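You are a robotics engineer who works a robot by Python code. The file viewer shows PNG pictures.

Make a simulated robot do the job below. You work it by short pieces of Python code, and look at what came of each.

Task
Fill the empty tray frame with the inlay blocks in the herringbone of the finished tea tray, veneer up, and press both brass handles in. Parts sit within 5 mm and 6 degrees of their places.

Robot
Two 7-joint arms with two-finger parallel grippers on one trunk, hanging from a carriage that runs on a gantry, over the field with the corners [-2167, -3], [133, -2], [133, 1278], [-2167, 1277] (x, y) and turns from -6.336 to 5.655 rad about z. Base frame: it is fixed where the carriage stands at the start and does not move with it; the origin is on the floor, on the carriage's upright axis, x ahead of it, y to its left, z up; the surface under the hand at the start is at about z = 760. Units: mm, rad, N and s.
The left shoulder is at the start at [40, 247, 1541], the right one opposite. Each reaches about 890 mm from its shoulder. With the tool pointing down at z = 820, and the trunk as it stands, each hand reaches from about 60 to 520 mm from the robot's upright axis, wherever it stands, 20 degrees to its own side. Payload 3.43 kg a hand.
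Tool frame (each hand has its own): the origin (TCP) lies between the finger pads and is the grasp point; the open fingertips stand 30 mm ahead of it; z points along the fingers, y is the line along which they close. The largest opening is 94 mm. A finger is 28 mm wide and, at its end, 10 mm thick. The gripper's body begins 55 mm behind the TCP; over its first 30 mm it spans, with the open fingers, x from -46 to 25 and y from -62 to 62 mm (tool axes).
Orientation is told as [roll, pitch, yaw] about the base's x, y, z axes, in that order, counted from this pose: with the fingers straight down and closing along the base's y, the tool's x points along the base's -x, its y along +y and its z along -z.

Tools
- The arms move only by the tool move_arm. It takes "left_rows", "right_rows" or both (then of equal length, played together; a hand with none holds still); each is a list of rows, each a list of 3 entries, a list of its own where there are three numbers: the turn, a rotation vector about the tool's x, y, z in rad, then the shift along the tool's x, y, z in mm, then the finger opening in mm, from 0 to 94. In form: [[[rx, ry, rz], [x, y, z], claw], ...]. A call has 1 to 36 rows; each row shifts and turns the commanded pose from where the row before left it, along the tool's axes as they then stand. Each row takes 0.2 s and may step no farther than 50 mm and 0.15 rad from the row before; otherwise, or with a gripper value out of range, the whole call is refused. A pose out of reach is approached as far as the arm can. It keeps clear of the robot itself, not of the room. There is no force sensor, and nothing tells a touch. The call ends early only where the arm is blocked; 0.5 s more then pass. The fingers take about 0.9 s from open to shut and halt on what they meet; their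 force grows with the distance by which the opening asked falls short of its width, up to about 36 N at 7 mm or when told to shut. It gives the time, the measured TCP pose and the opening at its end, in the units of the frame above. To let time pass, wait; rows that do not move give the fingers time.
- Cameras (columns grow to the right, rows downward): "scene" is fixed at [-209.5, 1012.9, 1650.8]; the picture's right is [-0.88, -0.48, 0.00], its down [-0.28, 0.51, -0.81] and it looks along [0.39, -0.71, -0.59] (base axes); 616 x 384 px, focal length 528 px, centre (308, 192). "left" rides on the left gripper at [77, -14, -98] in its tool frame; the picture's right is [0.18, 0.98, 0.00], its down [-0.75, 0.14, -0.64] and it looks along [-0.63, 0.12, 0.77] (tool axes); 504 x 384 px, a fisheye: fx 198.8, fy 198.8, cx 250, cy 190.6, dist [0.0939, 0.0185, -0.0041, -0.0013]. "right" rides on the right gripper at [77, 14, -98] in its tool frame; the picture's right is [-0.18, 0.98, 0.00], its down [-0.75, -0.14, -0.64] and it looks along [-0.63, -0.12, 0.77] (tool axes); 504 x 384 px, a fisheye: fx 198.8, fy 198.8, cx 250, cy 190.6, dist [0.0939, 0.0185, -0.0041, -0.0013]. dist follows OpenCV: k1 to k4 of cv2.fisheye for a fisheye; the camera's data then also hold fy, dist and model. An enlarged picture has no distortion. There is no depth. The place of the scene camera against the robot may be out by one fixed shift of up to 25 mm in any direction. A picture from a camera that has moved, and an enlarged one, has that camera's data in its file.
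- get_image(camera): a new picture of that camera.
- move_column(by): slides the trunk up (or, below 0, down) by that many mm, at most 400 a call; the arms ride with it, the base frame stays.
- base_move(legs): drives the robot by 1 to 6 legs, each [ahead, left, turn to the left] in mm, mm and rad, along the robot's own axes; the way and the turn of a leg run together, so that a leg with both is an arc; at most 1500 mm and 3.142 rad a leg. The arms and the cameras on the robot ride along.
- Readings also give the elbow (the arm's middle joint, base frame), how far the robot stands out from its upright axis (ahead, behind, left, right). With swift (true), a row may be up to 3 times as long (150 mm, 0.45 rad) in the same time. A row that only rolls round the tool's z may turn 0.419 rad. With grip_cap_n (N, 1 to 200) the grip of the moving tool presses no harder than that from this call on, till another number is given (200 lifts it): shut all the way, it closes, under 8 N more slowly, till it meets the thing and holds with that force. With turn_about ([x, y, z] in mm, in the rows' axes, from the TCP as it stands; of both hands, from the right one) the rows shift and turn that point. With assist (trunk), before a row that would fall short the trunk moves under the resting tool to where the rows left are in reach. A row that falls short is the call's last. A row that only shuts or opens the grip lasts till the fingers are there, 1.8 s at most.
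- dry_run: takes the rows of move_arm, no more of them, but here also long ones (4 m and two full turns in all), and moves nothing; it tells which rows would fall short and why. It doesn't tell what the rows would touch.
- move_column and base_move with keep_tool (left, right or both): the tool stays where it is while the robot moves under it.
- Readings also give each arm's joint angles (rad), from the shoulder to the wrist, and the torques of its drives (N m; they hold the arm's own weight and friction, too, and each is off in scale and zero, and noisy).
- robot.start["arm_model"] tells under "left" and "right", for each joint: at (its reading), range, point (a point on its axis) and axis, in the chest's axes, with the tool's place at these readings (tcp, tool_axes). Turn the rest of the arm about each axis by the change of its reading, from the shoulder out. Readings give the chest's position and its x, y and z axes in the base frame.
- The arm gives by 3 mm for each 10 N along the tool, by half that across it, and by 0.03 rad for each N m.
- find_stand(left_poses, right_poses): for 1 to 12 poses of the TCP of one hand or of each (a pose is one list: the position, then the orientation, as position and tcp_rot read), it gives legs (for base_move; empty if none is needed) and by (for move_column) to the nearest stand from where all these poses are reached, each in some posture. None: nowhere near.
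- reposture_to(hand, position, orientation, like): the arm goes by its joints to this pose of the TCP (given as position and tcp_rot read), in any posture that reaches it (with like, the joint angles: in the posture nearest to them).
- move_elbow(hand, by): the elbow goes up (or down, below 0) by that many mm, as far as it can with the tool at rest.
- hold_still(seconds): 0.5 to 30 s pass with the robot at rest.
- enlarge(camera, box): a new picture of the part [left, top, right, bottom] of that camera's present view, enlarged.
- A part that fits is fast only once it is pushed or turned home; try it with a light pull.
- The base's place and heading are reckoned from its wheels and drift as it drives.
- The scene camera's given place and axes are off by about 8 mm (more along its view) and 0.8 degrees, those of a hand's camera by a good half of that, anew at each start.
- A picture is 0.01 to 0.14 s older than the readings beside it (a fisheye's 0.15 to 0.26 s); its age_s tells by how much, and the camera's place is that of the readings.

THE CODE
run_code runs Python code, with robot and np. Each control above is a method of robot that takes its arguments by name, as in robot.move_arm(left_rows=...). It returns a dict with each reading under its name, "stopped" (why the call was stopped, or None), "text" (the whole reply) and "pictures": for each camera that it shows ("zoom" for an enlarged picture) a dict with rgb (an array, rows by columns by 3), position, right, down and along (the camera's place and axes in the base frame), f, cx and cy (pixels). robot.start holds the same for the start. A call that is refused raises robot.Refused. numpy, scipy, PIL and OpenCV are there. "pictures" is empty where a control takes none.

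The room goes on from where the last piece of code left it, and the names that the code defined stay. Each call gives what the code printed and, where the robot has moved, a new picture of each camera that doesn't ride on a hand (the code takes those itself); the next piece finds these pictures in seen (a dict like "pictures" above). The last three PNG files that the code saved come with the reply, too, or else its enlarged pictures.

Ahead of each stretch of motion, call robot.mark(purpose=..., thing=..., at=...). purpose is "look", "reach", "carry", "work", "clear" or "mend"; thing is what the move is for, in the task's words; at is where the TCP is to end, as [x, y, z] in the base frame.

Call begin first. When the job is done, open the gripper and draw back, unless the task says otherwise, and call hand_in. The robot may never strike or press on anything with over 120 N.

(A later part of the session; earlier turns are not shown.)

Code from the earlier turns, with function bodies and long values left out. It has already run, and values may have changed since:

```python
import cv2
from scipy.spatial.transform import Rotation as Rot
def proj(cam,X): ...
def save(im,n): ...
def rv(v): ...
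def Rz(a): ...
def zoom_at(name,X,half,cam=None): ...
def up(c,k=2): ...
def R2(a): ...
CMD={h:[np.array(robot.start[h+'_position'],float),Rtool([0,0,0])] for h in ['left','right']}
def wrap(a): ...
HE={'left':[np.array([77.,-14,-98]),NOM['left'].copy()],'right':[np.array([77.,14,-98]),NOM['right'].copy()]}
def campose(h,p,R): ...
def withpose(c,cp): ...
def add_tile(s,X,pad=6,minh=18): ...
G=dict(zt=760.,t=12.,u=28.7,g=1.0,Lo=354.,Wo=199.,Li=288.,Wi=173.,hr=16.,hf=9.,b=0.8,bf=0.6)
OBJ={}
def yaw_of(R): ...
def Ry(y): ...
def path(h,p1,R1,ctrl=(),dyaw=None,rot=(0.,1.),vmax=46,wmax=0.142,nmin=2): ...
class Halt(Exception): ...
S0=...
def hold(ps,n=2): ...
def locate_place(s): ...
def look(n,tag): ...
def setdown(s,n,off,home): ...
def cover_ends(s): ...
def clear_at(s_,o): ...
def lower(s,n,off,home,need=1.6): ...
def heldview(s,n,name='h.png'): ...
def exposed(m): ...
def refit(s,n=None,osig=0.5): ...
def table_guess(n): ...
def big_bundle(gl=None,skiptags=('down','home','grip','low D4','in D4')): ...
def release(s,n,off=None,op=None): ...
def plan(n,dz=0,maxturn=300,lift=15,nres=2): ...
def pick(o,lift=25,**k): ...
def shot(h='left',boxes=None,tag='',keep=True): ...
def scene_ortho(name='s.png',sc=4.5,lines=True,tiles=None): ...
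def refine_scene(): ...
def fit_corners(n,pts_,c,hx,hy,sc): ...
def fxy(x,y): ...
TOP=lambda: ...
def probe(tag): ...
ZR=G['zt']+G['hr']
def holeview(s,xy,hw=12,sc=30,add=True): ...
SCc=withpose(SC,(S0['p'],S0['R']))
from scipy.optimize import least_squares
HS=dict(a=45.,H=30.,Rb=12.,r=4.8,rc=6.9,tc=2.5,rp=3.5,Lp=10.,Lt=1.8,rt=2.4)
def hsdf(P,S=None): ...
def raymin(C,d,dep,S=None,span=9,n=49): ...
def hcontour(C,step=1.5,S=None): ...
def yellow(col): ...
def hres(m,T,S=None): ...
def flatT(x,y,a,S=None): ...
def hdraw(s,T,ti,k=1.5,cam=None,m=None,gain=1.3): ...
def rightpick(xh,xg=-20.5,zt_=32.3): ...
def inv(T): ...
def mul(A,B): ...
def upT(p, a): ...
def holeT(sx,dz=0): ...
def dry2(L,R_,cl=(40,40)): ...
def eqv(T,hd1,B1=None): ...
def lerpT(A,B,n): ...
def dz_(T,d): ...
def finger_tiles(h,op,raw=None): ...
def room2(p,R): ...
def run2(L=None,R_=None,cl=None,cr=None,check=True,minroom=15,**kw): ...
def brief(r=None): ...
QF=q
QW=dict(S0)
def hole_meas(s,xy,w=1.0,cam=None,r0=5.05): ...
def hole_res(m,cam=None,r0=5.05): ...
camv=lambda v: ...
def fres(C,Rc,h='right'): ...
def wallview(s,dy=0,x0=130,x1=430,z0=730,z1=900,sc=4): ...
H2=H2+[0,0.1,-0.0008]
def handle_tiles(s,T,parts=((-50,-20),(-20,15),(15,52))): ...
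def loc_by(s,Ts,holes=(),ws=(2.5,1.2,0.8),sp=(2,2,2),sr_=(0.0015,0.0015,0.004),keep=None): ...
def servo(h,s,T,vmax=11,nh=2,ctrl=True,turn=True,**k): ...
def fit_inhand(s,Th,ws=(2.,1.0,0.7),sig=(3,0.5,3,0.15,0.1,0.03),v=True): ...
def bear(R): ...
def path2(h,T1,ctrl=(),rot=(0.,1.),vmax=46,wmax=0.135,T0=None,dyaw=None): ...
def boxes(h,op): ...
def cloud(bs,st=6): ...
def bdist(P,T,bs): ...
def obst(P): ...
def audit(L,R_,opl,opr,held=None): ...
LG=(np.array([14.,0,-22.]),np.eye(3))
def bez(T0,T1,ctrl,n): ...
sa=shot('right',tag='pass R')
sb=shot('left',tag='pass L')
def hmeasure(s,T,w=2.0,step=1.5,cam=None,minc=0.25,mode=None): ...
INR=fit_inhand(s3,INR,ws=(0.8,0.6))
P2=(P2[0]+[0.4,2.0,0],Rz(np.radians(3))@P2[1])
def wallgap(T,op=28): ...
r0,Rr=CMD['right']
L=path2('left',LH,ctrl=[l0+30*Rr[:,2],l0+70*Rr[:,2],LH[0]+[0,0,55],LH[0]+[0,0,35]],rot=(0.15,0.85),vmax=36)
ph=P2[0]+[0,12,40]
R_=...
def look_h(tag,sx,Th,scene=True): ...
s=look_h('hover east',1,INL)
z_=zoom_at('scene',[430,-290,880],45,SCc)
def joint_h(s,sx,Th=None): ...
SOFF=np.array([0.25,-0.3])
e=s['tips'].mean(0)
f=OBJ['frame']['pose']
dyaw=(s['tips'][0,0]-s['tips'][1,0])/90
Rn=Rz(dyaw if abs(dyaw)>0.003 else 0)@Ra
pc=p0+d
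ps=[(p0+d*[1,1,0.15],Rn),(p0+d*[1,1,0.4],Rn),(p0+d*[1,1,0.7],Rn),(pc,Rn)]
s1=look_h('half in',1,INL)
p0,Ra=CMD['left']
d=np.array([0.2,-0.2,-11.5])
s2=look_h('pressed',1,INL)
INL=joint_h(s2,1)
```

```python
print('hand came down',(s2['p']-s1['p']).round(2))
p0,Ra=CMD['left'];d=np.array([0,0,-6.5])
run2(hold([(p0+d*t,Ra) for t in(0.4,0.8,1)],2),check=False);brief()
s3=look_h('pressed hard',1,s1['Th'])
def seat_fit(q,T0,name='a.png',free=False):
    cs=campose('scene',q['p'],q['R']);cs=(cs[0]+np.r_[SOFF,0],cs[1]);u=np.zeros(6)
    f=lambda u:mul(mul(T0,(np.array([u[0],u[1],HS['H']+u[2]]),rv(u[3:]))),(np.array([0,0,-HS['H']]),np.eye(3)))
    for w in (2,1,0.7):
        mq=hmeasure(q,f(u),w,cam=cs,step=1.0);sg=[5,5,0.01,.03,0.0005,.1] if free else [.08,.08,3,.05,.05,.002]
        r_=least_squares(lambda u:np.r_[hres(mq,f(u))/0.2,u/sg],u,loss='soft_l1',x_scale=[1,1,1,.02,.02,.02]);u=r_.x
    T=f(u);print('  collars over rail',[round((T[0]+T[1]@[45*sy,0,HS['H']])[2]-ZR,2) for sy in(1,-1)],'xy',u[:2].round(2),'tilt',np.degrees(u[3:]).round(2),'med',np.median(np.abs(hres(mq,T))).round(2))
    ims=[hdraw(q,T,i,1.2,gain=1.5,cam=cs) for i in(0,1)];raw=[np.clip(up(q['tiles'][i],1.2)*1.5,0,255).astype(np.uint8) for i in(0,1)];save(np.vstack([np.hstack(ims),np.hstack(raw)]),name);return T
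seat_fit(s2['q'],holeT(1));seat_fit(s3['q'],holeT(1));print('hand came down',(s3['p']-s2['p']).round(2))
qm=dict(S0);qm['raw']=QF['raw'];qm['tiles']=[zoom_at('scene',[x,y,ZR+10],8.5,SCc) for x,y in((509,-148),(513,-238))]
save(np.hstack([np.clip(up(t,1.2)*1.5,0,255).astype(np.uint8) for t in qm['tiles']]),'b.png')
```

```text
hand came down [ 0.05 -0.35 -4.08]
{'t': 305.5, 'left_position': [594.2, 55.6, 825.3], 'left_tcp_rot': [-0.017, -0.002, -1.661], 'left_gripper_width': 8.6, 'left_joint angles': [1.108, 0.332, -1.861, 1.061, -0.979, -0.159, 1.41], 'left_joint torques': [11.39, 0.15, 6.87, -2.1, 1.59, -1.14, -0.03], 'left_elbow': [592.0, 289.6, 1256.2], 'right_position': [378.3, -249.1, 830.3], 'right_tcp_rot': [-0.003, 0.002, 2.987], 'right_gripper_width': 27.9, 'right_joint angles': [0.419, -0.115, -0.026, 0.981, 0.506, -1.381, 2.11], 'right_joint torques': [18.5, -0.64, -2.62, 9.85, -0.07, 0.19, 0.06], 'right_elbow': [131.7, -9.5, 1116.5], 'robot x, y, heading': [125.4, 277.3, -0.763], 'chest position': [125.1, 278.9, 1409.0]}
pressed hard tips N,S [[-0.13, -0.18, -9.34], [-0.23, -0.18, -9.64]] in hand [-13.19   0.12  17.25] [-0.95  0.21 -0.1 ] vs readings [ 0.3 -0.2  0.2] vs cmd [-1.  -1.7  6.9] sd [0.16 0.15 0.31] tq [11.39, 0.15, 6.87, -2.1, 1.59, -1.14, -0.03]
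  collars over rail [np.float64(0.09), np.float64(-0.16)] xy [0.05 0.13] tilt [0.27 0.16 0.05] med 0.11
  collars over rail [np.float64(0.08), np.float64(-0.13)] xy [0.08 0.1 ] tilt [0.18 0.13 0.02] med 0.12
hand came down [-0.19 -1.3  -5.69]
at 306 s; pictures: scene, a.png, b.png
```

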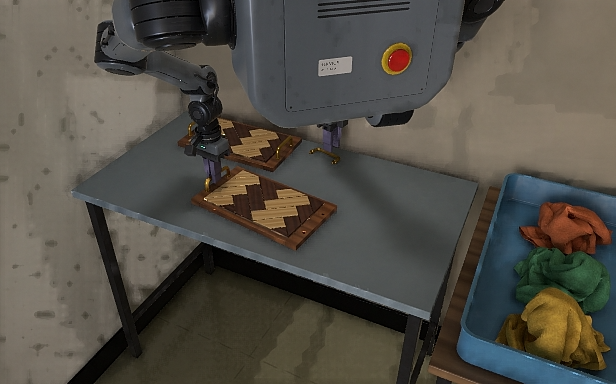

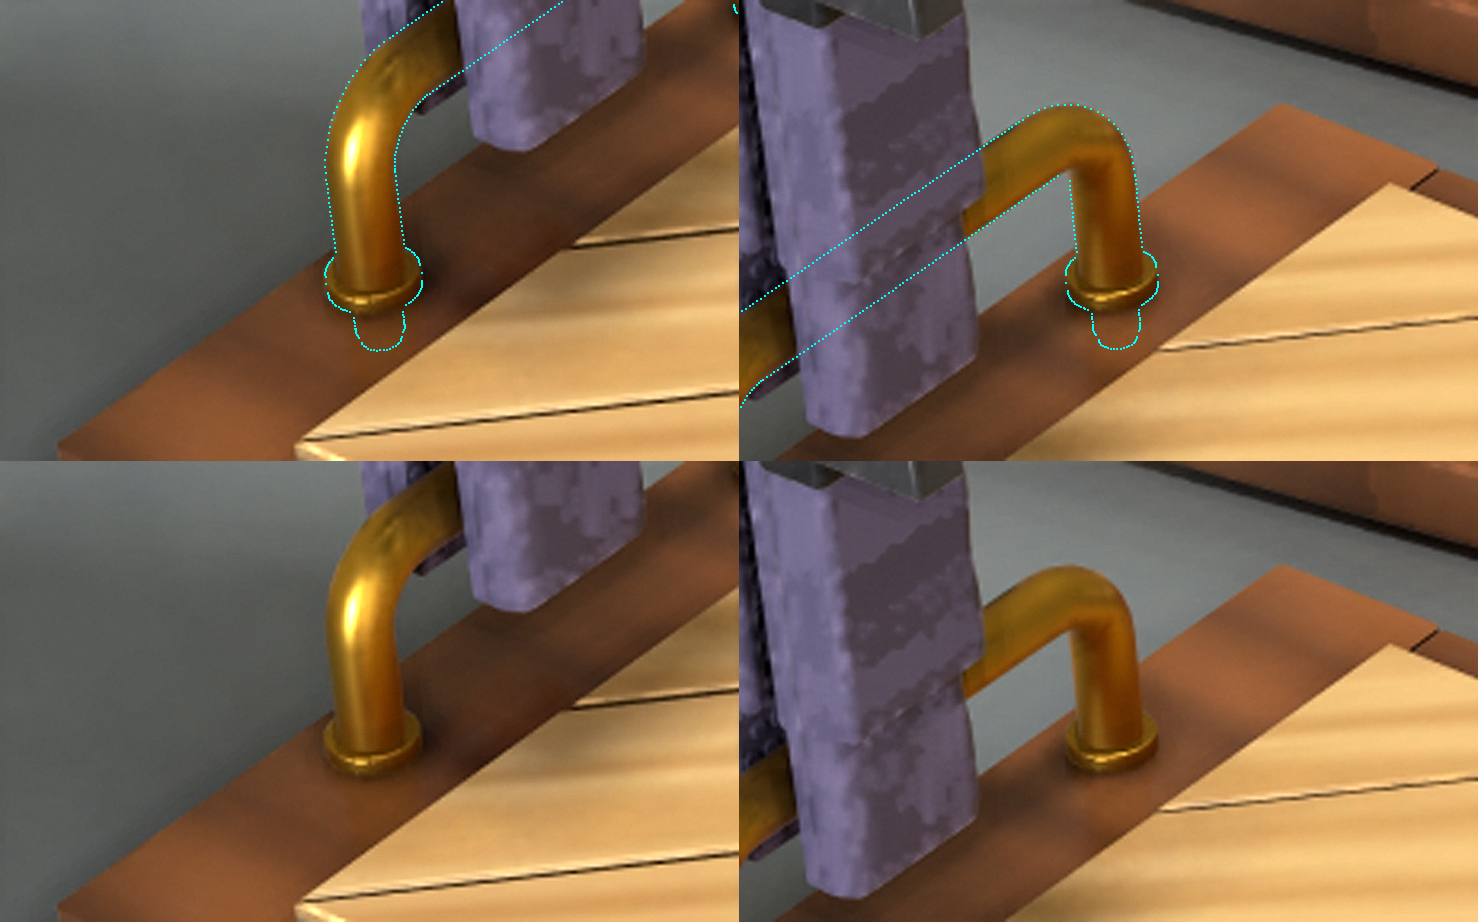

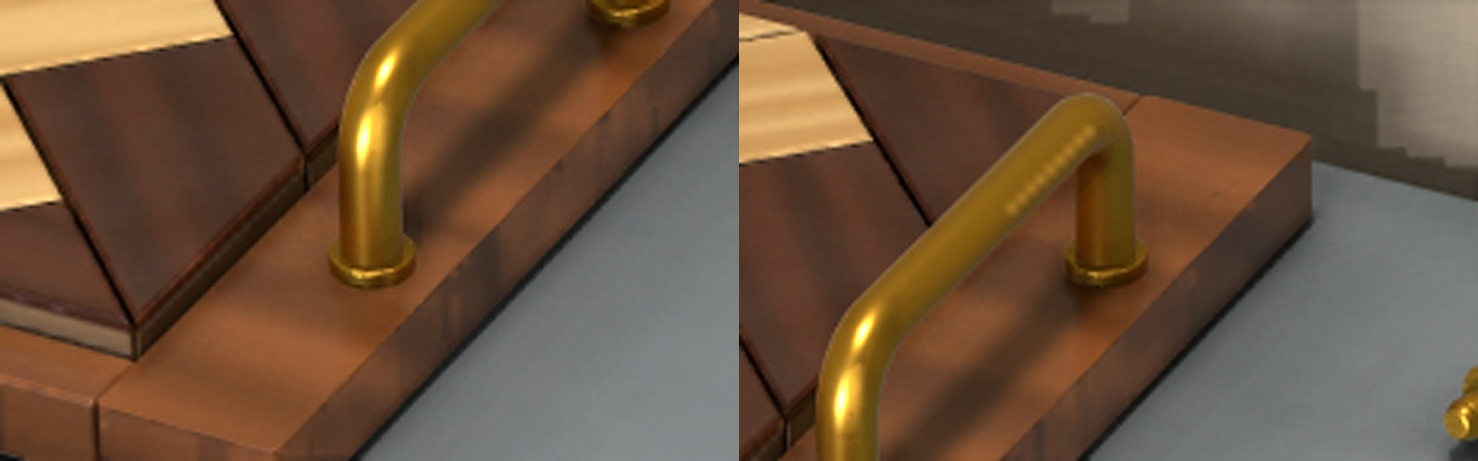

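```python
p0,Ra=CMD['left'];e=s3['p']-s3['cmd'][0];d=np.r_[e[:2]-[-0.5,-0.4],e[2]+1.0+2.6];print(d)
robot.mark(purpose='work',thing='first brass handle (light pull)',at=(p0+d).tolist())
run2(hold([(p0+d*t,Ra) for t in(0.35,0.7,0.9,1)],2),check=False);brief()
s5=look_h('pull',1,s3['Th']);seat_fit(s5['q'],holeT(1));print('hand moved',(s5['p']-s3['p']).round(2))
def tshift(a,b,box):
    A,B=[cv2.cvtColor(t['rgb'],cv2.COLOR_RGB2GRAY).astype(np.float32)[box[1]:box[3],box[0]:box[2]] for t in(a,b)]
    W_=np.eye(2,3,dtype=np.float32);cv2.findTransformECC(A/A.mean(),B/B.mean(),W_,cv2.MOTION_TRANSLATION);return (W_[:,2]/(a['f']/1530)).round(2)
print('frame shift in picture, mm',tshift(s3['q']['tiles'][0],s5['q']['tiles'][0],(20,290,330,384)),tshift(s3['q']['tiles'][1],s5['q']['tiles'][1],(400,70,616,260)))
```

```text
[-0.46434802 -1.30500159 10.52514357]
{'t': 307.5, 'left_position': [593.8, 56.2, 827.2], 'left_tcp_rot': [-0.012, 0.001, -1.659], 'left_gripper_width': 8.6, 'left_joint angles': [1.112, 0.339, -1.857, 1.079, -0.984, -0.171, 1.419], 'left_joint torques': [16.88, -0.49, 11.78, -0.34, -0.09, 0.33, -0.05], 'left_elbow': [592.5, 290.3, 1255.9], 'right_position': [378.3, -250.2, 832.6], 'right_tcp_rot': [-0.001, 0.002, 2.987], 'right_gripper_width': 27.9, 'right_joint angles': [0.419, -0.115, -0.028, 0.984, 0.508, -1.384, 2.11], 'right_joint torques': [18.49, -0.55, -2.45, 9.95, -0.15, 0.21, 0.1], 'right_elbow': [130.1, -12.2, 1114.2], 'robot x, y, heading': [125.4, 277.3, -0.763], 'chest position': [124.6, 278.7, 1409.0]}
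pull tips N,S [[0.36, -0.48, -7.53], [0.39, -0.48, -7.91]] in hand [-13.52   0.03  16.52] [-1.77  0.21 -0.1 ] vs readings [ 0.2 -0.8 -1.6] vs cmd [-0.8 -0.4 -2.6] sd [0.15 0.15 0.3 ] tq [16.88, -0.49, 11.78, -0.34, -0.09, 0.33, -0.05]
  collars over rail [np.float64(2.16), np.float64(2.04)] xy [0.07 0.21] tilt [-0.28  0.07 -0.05] med 0.12
hand moved [-0.26  0.01  1.04]
frame shift in picture, mm [-0.3  -1.58] [-0.35 -1.57]
at 308 s; pictures: scene, a.png
```

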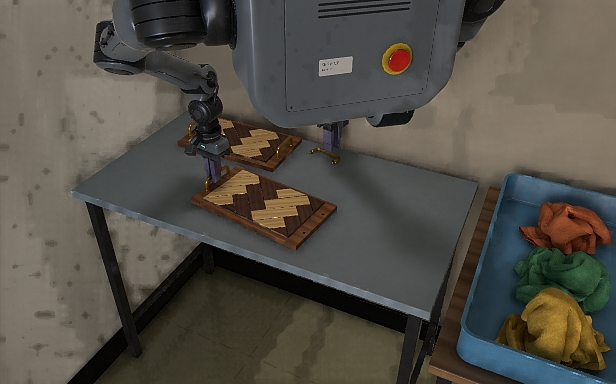

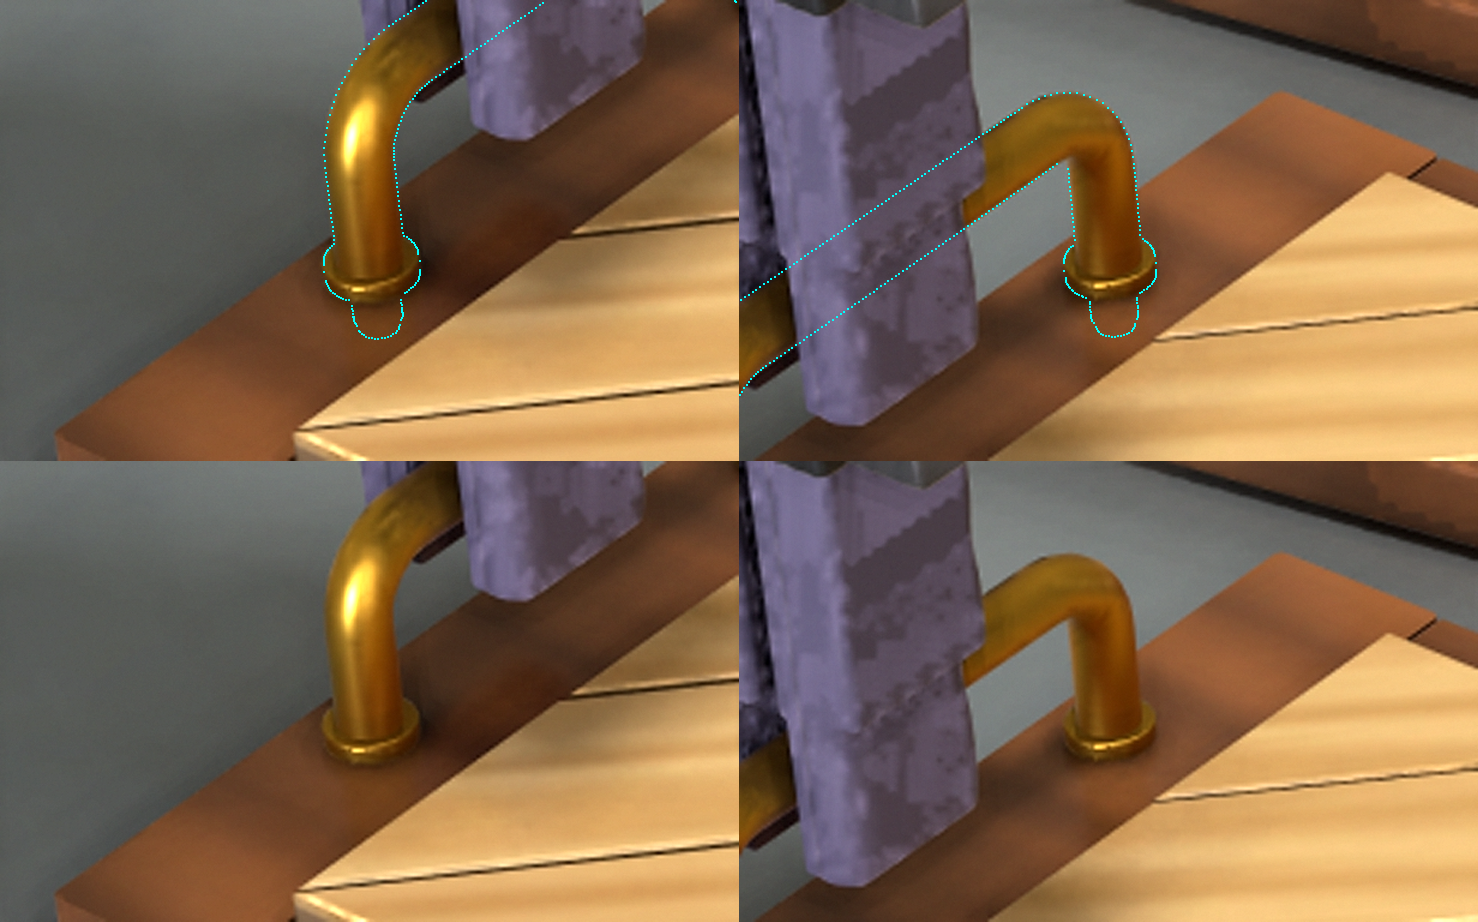

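```python
s=shot('right',tag='hover h2');handle_tiles(s,flatT(*H2));loc_by(s,[flatT(*H2)])
print('to go',(P2[0]-s['p']).round(2),np.degrees(wrap(yaw_of(P2[1])-yaw_of(s['R']))).round(2))
save(np.hstack([hdraw(s,flatT(*H2),i,1.0) for i in range(3)]),'a.png');save(up(s['raw'],1.6),'b.png')
# real outline of the right camera, from the left hand's picture at the pass
print(wallgap(P2))
Tr=(sa['p'],sa['R']);cam=withpose(sb['raw'],campose('left',sb['p'],sb['R']));im=up(sb['raw'],3).copy()
for a,b in boxes('right',9)[4:]:
    V=np.array([[x,y,z] for x in(a[0],b[0]) for y in(a[1],b[1]) for z in(a[2],b[2])],float)
    for i in range(8):
        for j in range(i):
            if (V[i]!=V[j]).sum()==1:
                for u,v in proj(cam,np.linspace(V[i],V[j],30)@Tr[1].T+Tr[0])*3: cv2.circle(im,(int(u),int(v)),1,(0,255,255),-1)
save(im[50:750,0:800],'c.png')
```

```text
hover h2 vs readings [-0.08  0.72 -0.67] [-0.02  0.12  0.1 ] vs cmd [0.33 2.55 1.2 ] sd [0.18 0.11 0.13] med 0.11 [265]
to go [ -0.33 -14.55 -41.2 ] -0.27
11.433701254619166
at 308 s; pictures: a.png, b.png, c.png
```

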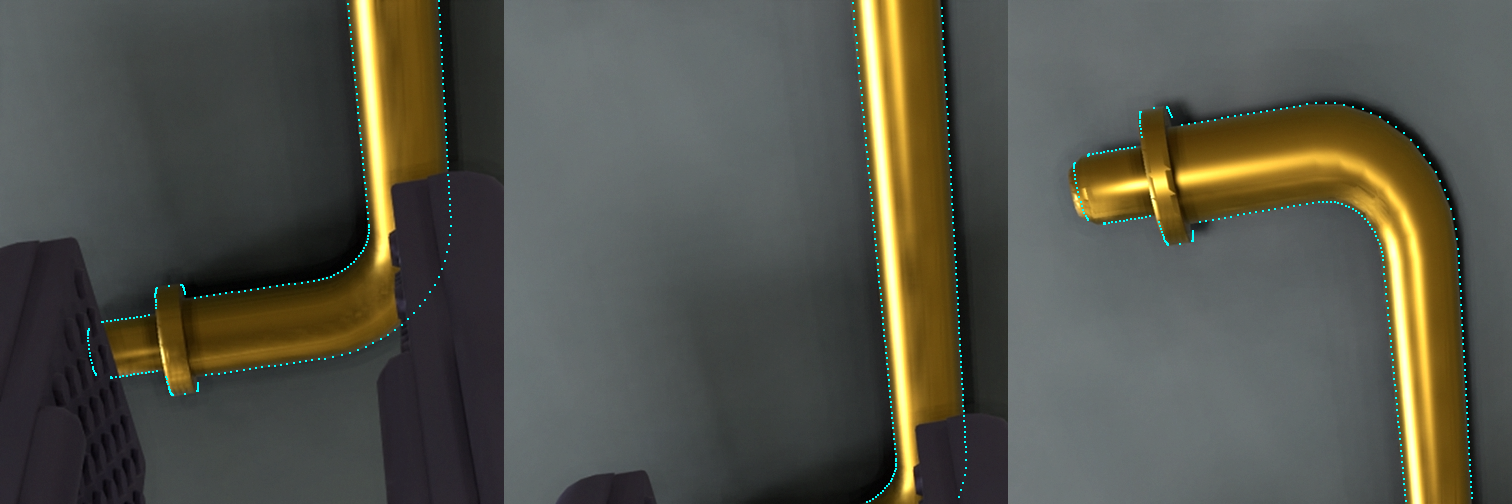

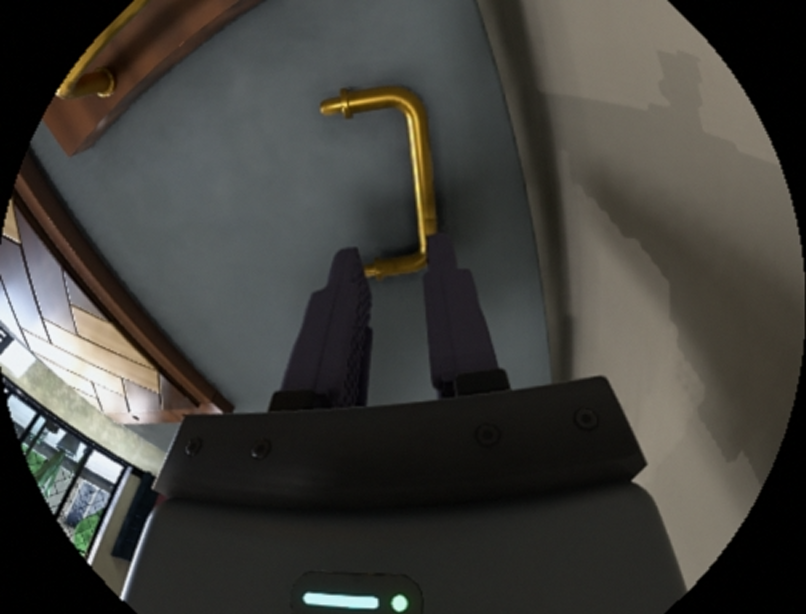

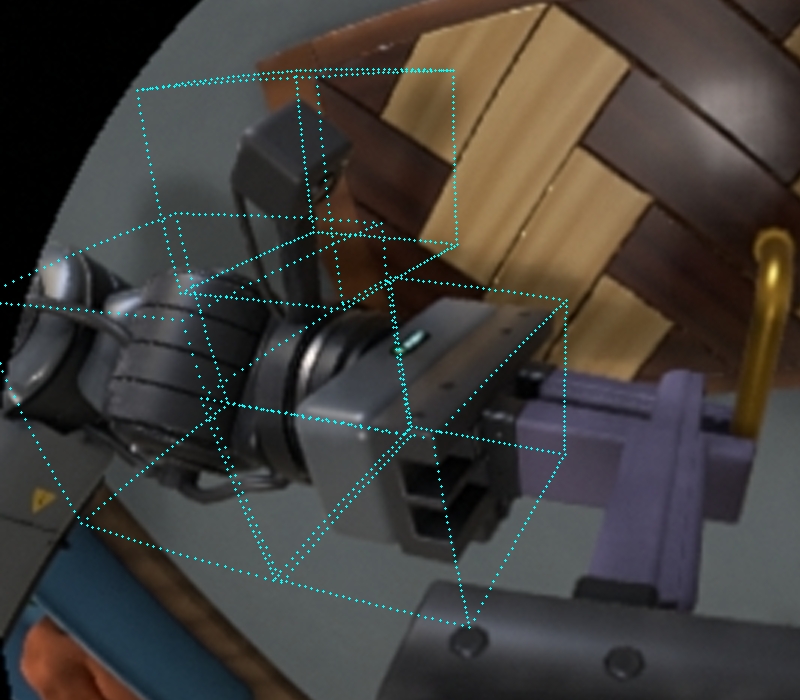

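```python
STAND=[1]
p0,Ra=CMD['left'];pd=p0+[0,0,-3.4]
robot.mark(purpose='clear',thing='first brass handle',at=(pd+[-12,-3,125]).tolist())
run2(L=[(p0+[0,0,-1.8],Ra),(pd,Ra),(pd,Ra)],cl=0,check=False)
run2(L=[(pd,Ra)],cl=28,check=False)
LW=(pd+[-12,-3,125],Ry(np.radians(262)))
L=path2('left',LW,ctrl=[pd+[0,0,50],pd+[0,0,90]],rot=(0.4,1),vmax=30)
pc=s['cmd'][0]+(P2[0]+[0,0,0.3]-s['p']);Rc=s['cmd'][1]
R_=hold(path('right',pc,Rc,ctrl=[pc+[0,0,32],pc+[0,0,18]],vmax=11),2)
print(np.array([T[0]-pc for T in R_]).round(1).tolist())
robot.mark(purpose='reach',thing='second brass handle',at=P2[0].tolist())
run2(L,R_,cl=28,cr=28,minroom=5);brief()
s2=shot('right',tag='at h2');handle_tiles(s2,flatT(*H2));loc_by(s2,[flatT(*H2)])
print('tool err',(s2['R'].T@(s2['p']-P2[0])).round(2),'TCP over table',round(s2['p'][2]-G['zt'],2))
save(np.hstack([hdraw(s2,flatT(*H2),i,1.0) for i in range(3)]),'a.png')
q=dict(S0);q['raw']=QF['raw'];q['tiles']=[zoom_at('scene',np.r_[fxy(162,45*sy)[:2],ZR+10],8.5,SCc) for sy in(1,-1)]+[zoom_at('scene',np.r_[fxy(162,0)[:2],ZR+20],24,SCc)]
seat_fit(q,holeT(1),'b.png');print('frame shift',tshift(s3['q']['tiles'][0],q['tiles'][0],(20,290,330,384)),tshift(s3['q']['tiles'][1],q['tiles'][1],(400,70,616,260)))
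```

```text
[[0.2, 9.2, 36.8], [0.1, 3.4, 28.4], [0.0, 0.6, 17.1], [0.0, 0.0, 6.8], [0.0, 0.0, 0.0], [0.0, 0.0, 0.0], [0.0, 0.0, 0.0]]
{'t': 311.5, 'left_position': [581.0, 52.8, 950.2], 'left_tcp_rot': [-0.007, 0.003, -1.707], 'left_gripper_width': 27.5, 'left_joint angles': [1.312, 0.464, -1.792, 1.454, -1.211, -0.185, 1.606], 'left_joint torques': [15.5, -1.71, 12.8, -0.51, 0.08, 0.19, -0.06], 'left_elbow': [630.9, 310.9, 1319.5], 'right_position': [378.2, -267.0, 790.9], 'right_tcp_rot': [-0.001, 0.002, 2.987], 'right_gripper_width': 27.9, 'right_joint angles': [0.527, -0.119, 0.089, 0.707, 0.405, -1.199, 2.142], 'right_joint torques': [18.96, -0.69, -3.19, 9.12, -0.01, 0.22, 0.03], 'right_elbow': [152.7, -33.8, 1133.3], 'robot x, y, heading': [125.4, 277.3, -0.763], 'chest position': [125.6, 279.9, 1407.8]}
at h2 vs readings [-0.47  0.57  0.09] [-0.02  0.03  0.13] vs cmd [0.68 0.84 1.24] sd [0.06 0.06 0.13] med 0.085 [212]
tool err [ 0.6   1.64 -0.34] TCP over table 31.94
  collars over rail [np.float64(-0.17), np.float64(-0.4)] xy [0.04 0.12] tilt [0.35 0.14 0.08] med 0.07
frame shift [-0.07  0.25] [-0.12  0.14]
at 311 s; pictures: scene, a.png, b.png
```

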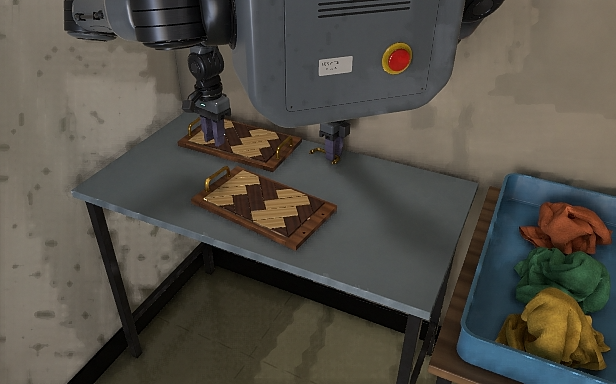

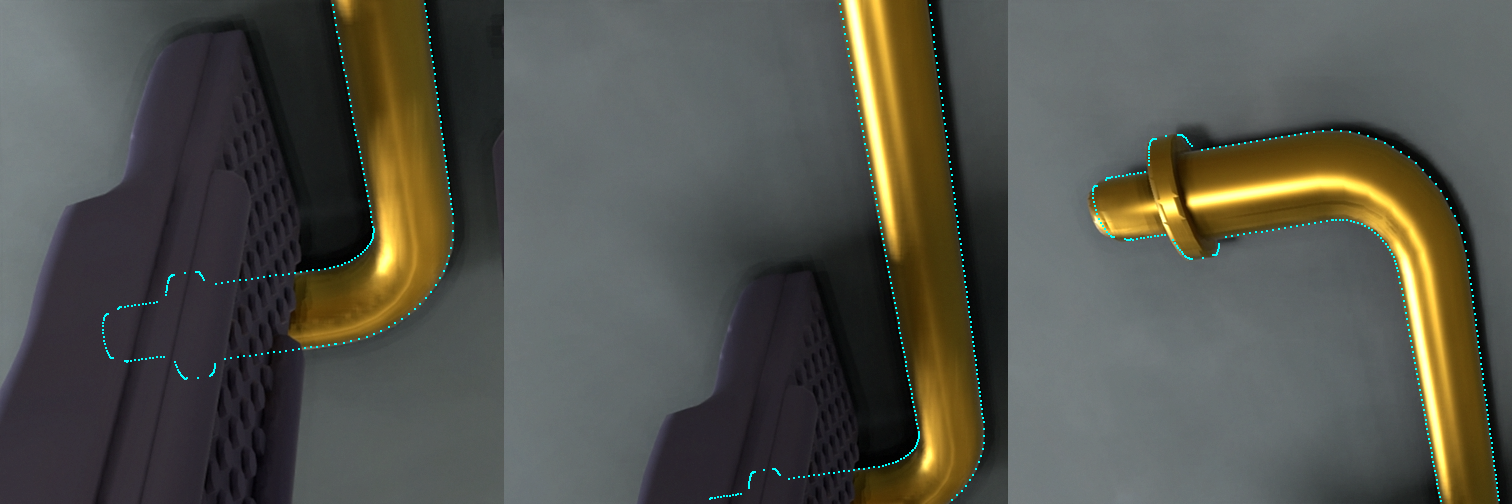

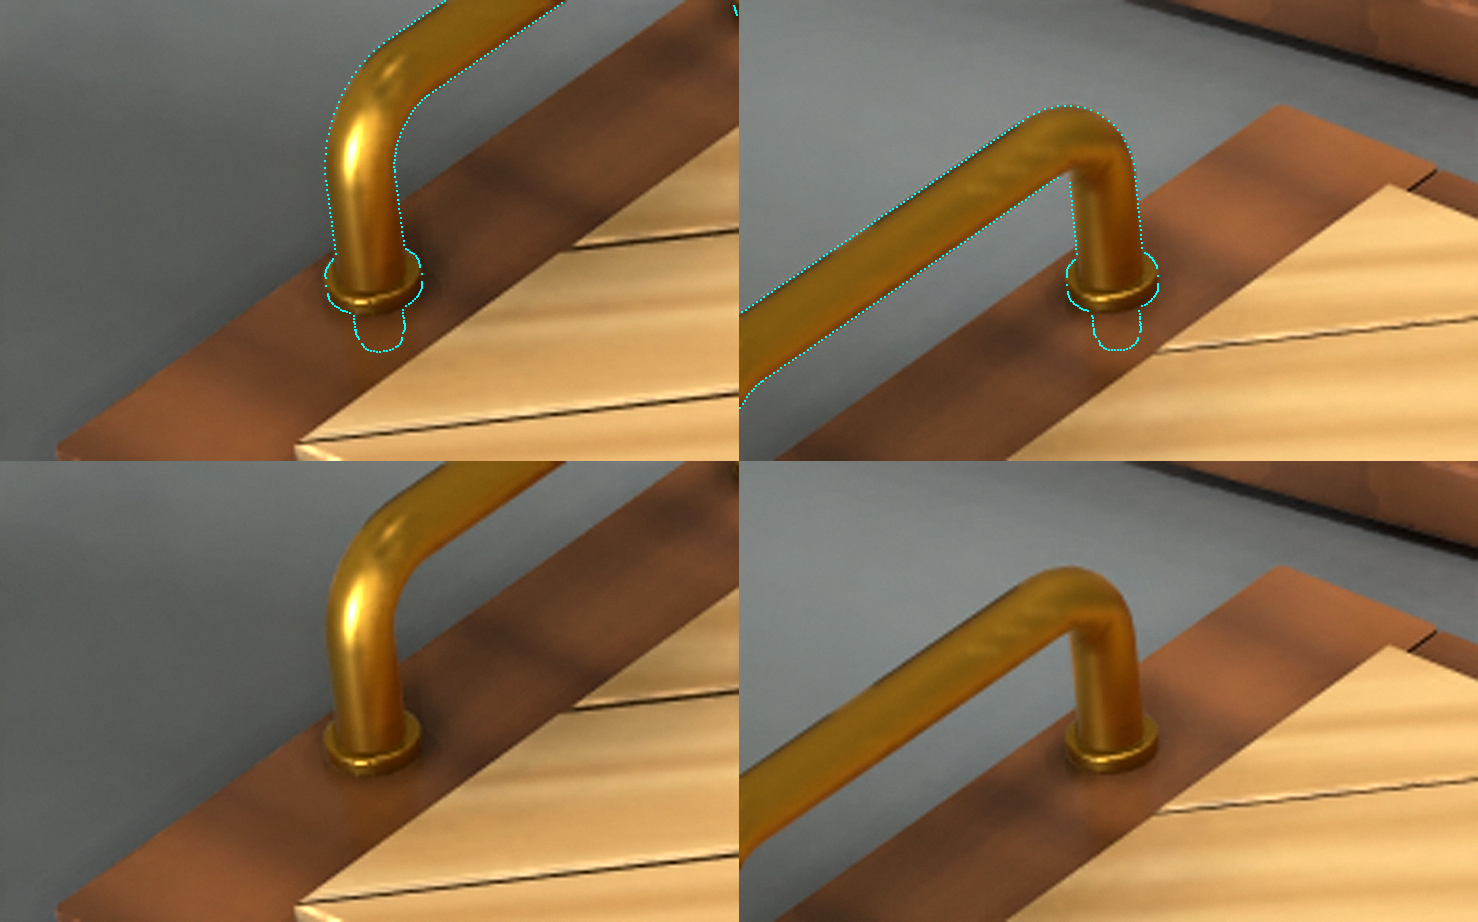

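```python
p0,Ra=CMD['right'];pc=p0+[0,0,-0.6]
run2(R_=[(pc,Ra)],cr=28,check=False,minroom=5)
r=run2(R_=[(pc,Ra)],cr=0,check=False,minroom=5,grip_cap_n=30);print(r['right_gripper_width'],r['right_position'])
s3r=shot('right',tag='grip h2');Th=(INR[0]*[0,1,1]+[19.5,0,0],INR[1]);handle_tiles(s3r,mul((s3r['p'],s3r['R']),Th))
INRb=fit_inhand(s3r,Th,ws=(2,1,0.6),sig=(3,0.3,0.7,0.02,0.01,0.02))
save(np.hstack([hdraw(s3r,INRb,i,1.0,cam=HE['right']) for i in range(3)]),'a.png')
HT=upT((455,0,884),np.radians(72));RP=mul(HT,inv(INRb));LP=mul(HT,LG);p0=CMD['right'][0]
R_=path2('right',RP,ctrl=[p0+[0,3,40],p0+[-10,50,90],RP[0]+[-60,-70,5]],rot=(0.1,0.97))
l0=CMD['left'][0];n_=len(R_)+2
L=[tuple(CMD['left'])]*(n_-10)+bez(CMD['left'],dz_(LP,40),[l0+[-30,0,6],LP[0]+[30,12,58]],10)
print(len(R_),[round(wallgap(T,9)) for T in R_[:8]]);audit(L,R_,30,9,('right',INRb));print(dry2(L,R_,(30,0)))
```

```text
9.0 [378.6, -265.6, 790.8]
grip h2 in hand [19.64 -0.13 26.99] moved [ 0.14 -0.19 -0.1 ] [ 0.58 -0.26 -0.57] sd [0.06 0.06 0.3 ] [0.63 0.26 0.09] med 0.113 176
19 [12, 28, 57, 81, 99, 116, 129, 140]
             hands [252, 232, 194, 164, 147, 132, 114, 107, 103, 101, 104, 103, 105, 110, 112, 110, 75, 42, 21, 15, 10]
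         left-room [104, 104, 104, 104, 104, 104, 104, 104, 104, 104, 104, 105, 107, 109, 142, 143, 143, 141, 139, 135, 132]
        right-room [11, 31, 45, 53, 60, 65, 70, 74, 78, 82, 86, 77, 71, 65, 59, 54, 48, 31, 26, 26, 26]
       handle-room [11, 32, 46, 52, 55, 58, 60, 61, 62, 64, 65, 66, 68, 47, 49, 51, 54, 55, 55, 55, 55]
 handle-other hand [321, 302, 284, 269, 256, 244, 234, 224, 214, 203, 188, 170, 148, 124, 97, 69, 44, 34, 32, 30, 29]
every row is in reach
at 313 s; pictures: scene, a.png
```

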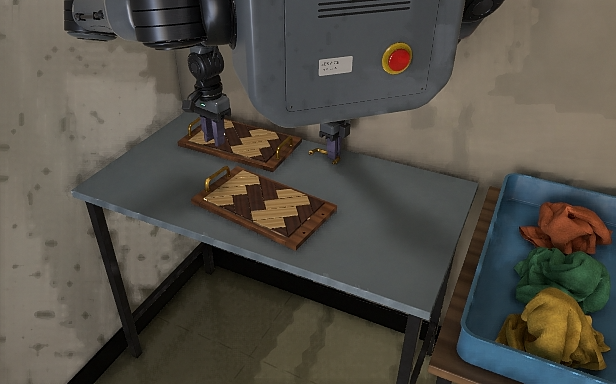

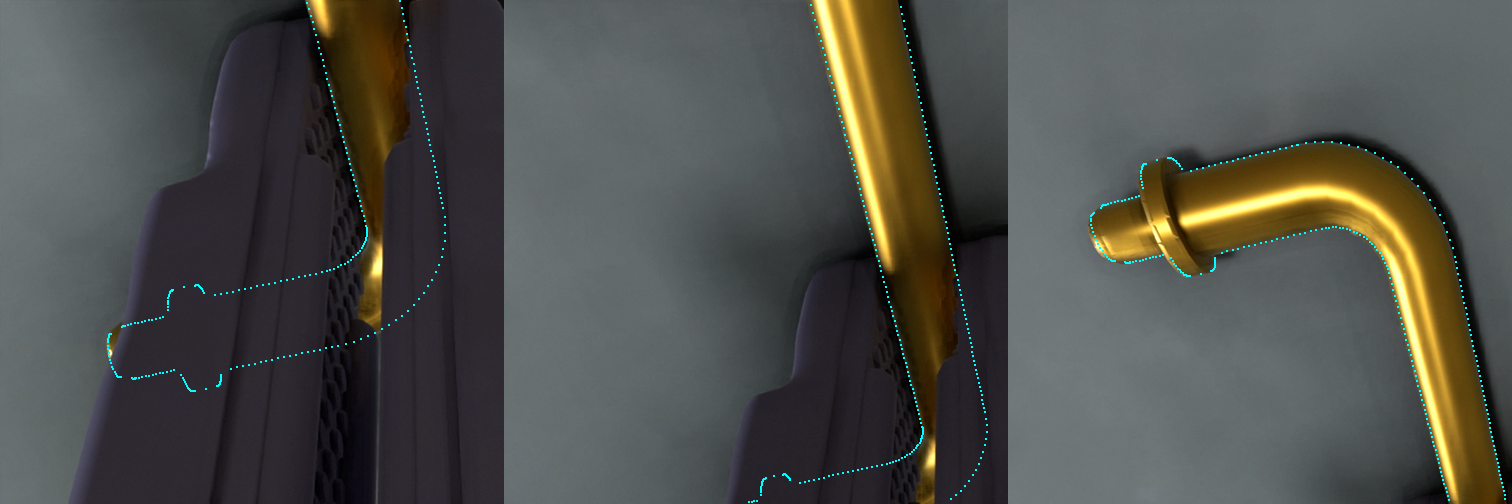

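```python
robot.mark(purpose='carry',thing='second brass handle',at=RP[0].tolist())
r=run2(hold(L,2),R_,cl=30,cr=0,minroom=5);brief()
sa=shot('right',tag='pass R2');handle_tiles(sa,mul((sa['p'],sa['R']),INRb));INR2=fit_inhand(sa,INRb,ws=(1.5,0.8,0.6),sig=(2,0.3,0.7,0.03,0.02,0.02))
sb=shot('left',tag='pass L2');Tw=mul((sa['p'],sa['R']),INR2);handle_tiles(sb,Tw)
Tl=mul(inv((sb['p'],sb['R'])),Tw);print('predicted in left',Tl[0].round(2));Tl2=fit_inhand(sb,Tl,ws=(3,2,1.2,0.7),sig=(2,2,1.0,0.05,0.01,0.02));print(np.degrees(Rot.from_matrix(Tl2[1]).as_rotvec()).round(2))
save(np.vstack([np.hstack([hdraw(sa,INR2,i,1.0,cam=HE['right']) for i in range(3)]),np.hstack([hdraw(sb,Tl2,i,1.0,cam=HE['left']) for i in range(3)])]),'b.png')
```

```text
{'t': 317.7, 'left_position': [458.0, 12.7, 946.9], 'left_tcp_rot': [-0.002, -0.001, -1.886], 'left_gripper_width': 29.4, 'left_joint angles': [1.267, 0.244, -1.784, 1.52, -1.267, -0.276, 1.707], 'left_joint torques': [14.46, -2.39, 12.71, 0.01, 0.17, 0.04, -0.02], 'left_elbow': [589.2, 250.9, 1298.4], 'right_position': [423.8, -8.6, 880.0], 'right_tcp_rot': [1.684, 0.009, -1.878], 'right_gripper_width': 8.9, 'right_joint angles': [0.134, 0.209, -1.349, 1.052, 1.012, 0.384, 2.26], 'right_joint torques': [8.14, -1.94, 0.61, 8.06, 1.31, 1.02, 0.1], 'right_elbow': [-3.1, 5.3, 1075.0], 'robot x, y, heading': [125.4, 277.3, -0.763], 'chest position': [125.5, 279.9, 1407.5]}
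pass R2 in hand [19.65 -0.05 25.69] moved [ 0.01  0.08 -1.3 ] [-1.86 -0.32  0.38] sd [0.07 0.07 0.39] [0.66 0.32 0.11] med 0.061 159
predicted in left [-10.96  -0.29  63.35]
pass L2 in hand [-11.78  -0.93  63.64] moved [-0.83 -0.64  0.29] [-1.15 -0.09 -0.48] sd [0.27 0.09 0.58] [0.2  0.54 0.14] med 0.081 117
[-3.05  0.6  -0.23]
at 318 s; pictures: scene, b.png
```

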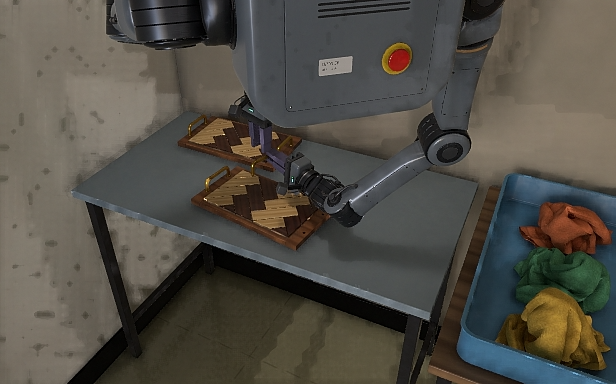

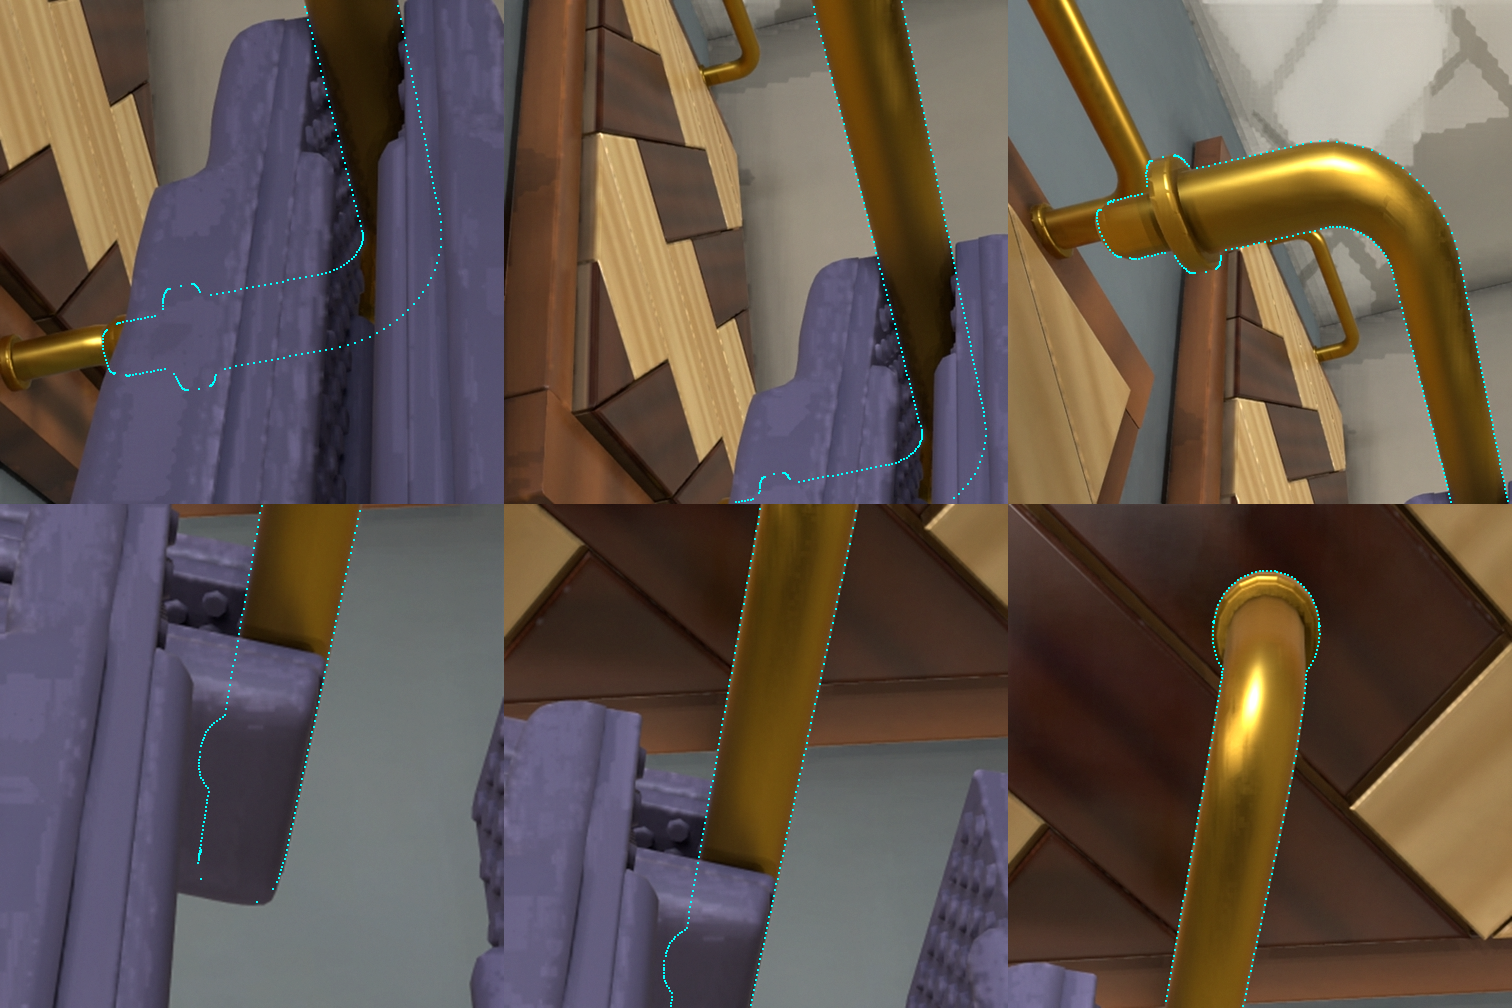

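```python
Rrel=rv(np.array([np.radians(-2.9),0,np.radians(-0.2)]));Trel=mul((Tl2[0],Rrel),LG);Tc=mul(tuple(CMD['left']),Trel)
robot.mark(purpose='reach',thing='second brass handle, from the right hand',at=Tc[0].tolist())
ps=hold(path2('left',Tc,ctrl=[Tc[0]+[0,0,26]],rot=(0,0.7),vmax=16),2);audit(ps,[tuple(CMD['right'])],30,9,('right',INR2))
run2(ps,cl=30);brief()
sc_=shot('left',tag='take L2');Tl3=(np.array([-14,0,22.]),np.eye(3));handle_tiles(sc_,mul((sc_['p'],sc_['R']),Tl3));Tl3=fit_inhand(sc_,Tl3,ws=(2.5,1.2,0.7),sig=(2,2,1.0,0.05,0.01,0.02))
save(np.hstack([hdraw(sc_,Tl3,i,1.0,cam=HE['left']) for i in range(3)]),'b.png')
```

```text
hands [4, 5, 4, 4, 4, 4]
         left-room [123, 110, 98, 89, 89, 89]
        right-room [26, 26, 26, 26, 26, 26]
       handle-room [55, 55, 55, 55, 55, 55]
 handle-other hand [21, 12, 10, 8, 8, 8]
{'t': 319.2, 'left_position': [457.7, 17.0, 905.0], 'left_tcp_rot': [0.048, -0.003, -1.882], 'left_gripper_width': 29.4, 'left_joint angles': [1.22, 0.216, -1.855, 1.466, -1.178, -0.351, 1.689], 'left_joint torques': [13.49, -2.85, 12.37, 0.12, 0.14, -0.1, 0.0], 'left_elbow': [581.1, 245.6, 1280.0], 'right_position': [424.1, -8.7, 880.0], 'right_tcp_rot': [1.683, 0.01, -1.878], 'right_gripper_width': 8.9, 'right_joint angles': [0.136, 0.213, -1.351, 1.061, 1.011, 0.379, 2.257], 'right_joint torques': [8.18, -1.73, 0.05, 8.12, 1.34, 1.06, 0.07], 'right_elbow': [-5.5, 6.6, 1076.1], 'robot x, y, heading': [125.4, 277.3, -0.763], 'chest position': [126.0, 279.5, 1406.8]}
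take L2 in hand [-14.1    0.51  22.02] moved [-0.1   0.51  0.02] [-0.08  0.16  0.11] sd [0.25 0.1  0.57] [0.2  0.48 0.13] med 0.043 126
at 319 s; pictures: scene, b.png
```

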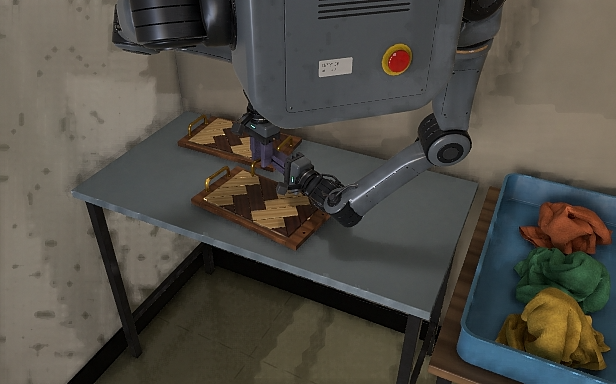

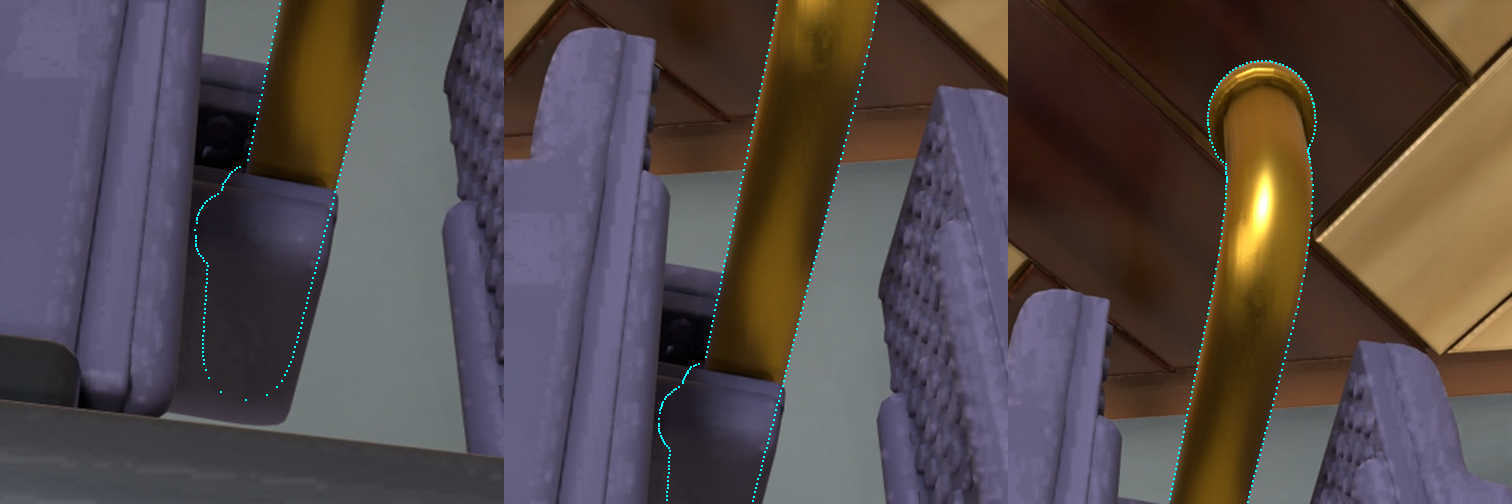

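```python
robot.mark(purpose='carry',thing='second brass handle',at=mul(holeT(-1),LG)[0].tolist())
r=run2(L=[tuple(CMD['left'])],cl=0,check=False,grip_cap_n=200);print(r['left_gripper_width'])
if not 6<r['left_gripper_width']<16: raise Halt('left grip')
r=run2(R_=[tuple(CMD['right'])],cr=28,check=False);print(r['right_gripper_width'])
sd_=shot('left',tag='held L2');handle_tiles(sd_,mul((sd_['p'],sd_['R']),Tl3));INL=fit_inhand(sd_,(Tl3[0]*[1,0,1],Tl3[1]),ws=(1.5,0.9,0.6),sig=(2,0.3,1.0,0.05,0.01,0.01))
print(np.degrees(Rot.from_matrix(INL[1]).as_rotvec()).round(2));INL=(INL[0]+[-0.2,0.1,0.8],INL[1])
save(np.hstack([hdraw(sd_,INL,i,1.0,cam=HE['left']) for i in range(3)]),'b.png')
LH=mul(holeT(-1,HS['Lp']+4.5),inv(INL));l0=CMD['left'][0];r0,Rr=CMD['right']
RK=(np.array([310,-185,935.]),Rz(np.radians(-8))@Rr@rv(np.array([0,0,0.])))
R_=path2('right',RK,ctrl=[r0-50*Rr[:,2],r0-90*Rr[:,2]+[0,-10,10]],vmax=42)
L=[tuple(CMD['left'])]*4+path2('left',LH,ctrl=[l0+[-40,40,0],LH[0]+[25,0,62],LH[0]+[0,0,45],LH[0]+[0,0,30]],rot=(0.1,0.8),vmax=36)
print(len(L),len(R_));audit(L,R_,9,28,('left',INL));print(dry2(L,R_,(0,28)));print(np.array([T[0] for T in L]).round(0).tolist(),np.array([T[0] for T in R_]).round(0).tolist())
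```

```text
8.6
27.7
held L2 in hand [-14.05  -0.11  21.79] moved [ 0.05 -0.11 -0.23] [ 0.03  0.   -0.13] sd [0.27 0.21 0.65] [0.23 0.5  0.32] med 0.033 81
[-0.06  0.16 -0.01]
13 9
             hands [5, 11, 39, 49, 80, 75, 63, 72, 75, 69, 70, 70, 67]
         left-room [90, 90, 90, 90, 90, 90, 89, 88, 85, 79, 63, 42, 30]
        right-room [27, 28, 36, 48, 59, 78, 88, 94, 98, 98, 98, 98, 98]
       handle-room [53, 53, 53, 53, 53, 53, 52, 51, 48, 42, 26, 5, -7]
 handle-other hand [4, 20, 44, 57, 76, 107, 92, 82, 80, 76, 78, 90, 99]
every row is in reach
[[458.0, 16.0, 904.0], [458.0, 16.0, 904.0], [458.0, 16.0, 904.0], [458.0, 16.0, 904.0], [449.0, 24.0, 904.0], [430.0, 36.0, 904.0], [400.0, 50.0, 904.0], [369.0, 61.0, 902.0], [337.0, 71.0, 899.0], [306.0, 79.0, 893.0], [278.0, 84.0, 877.0], [272.0, 85.0, 856.0], [272.0, 85.0, 844.0]] [[413.0, -7.0, 880.0], [392.0, -5.0, 879.0], [361.0, -19.0, 885.0], [342.0, -50.0, 895.0], [330.0, -84.0, 905.0], [322.0, -119.0, 916.0], [315.0, -153.0, 926.0], [312.0, -174.0, 932.0], [310.0, -185.0, 935.0]]
at 321 s; pictures: scene, b.png
```

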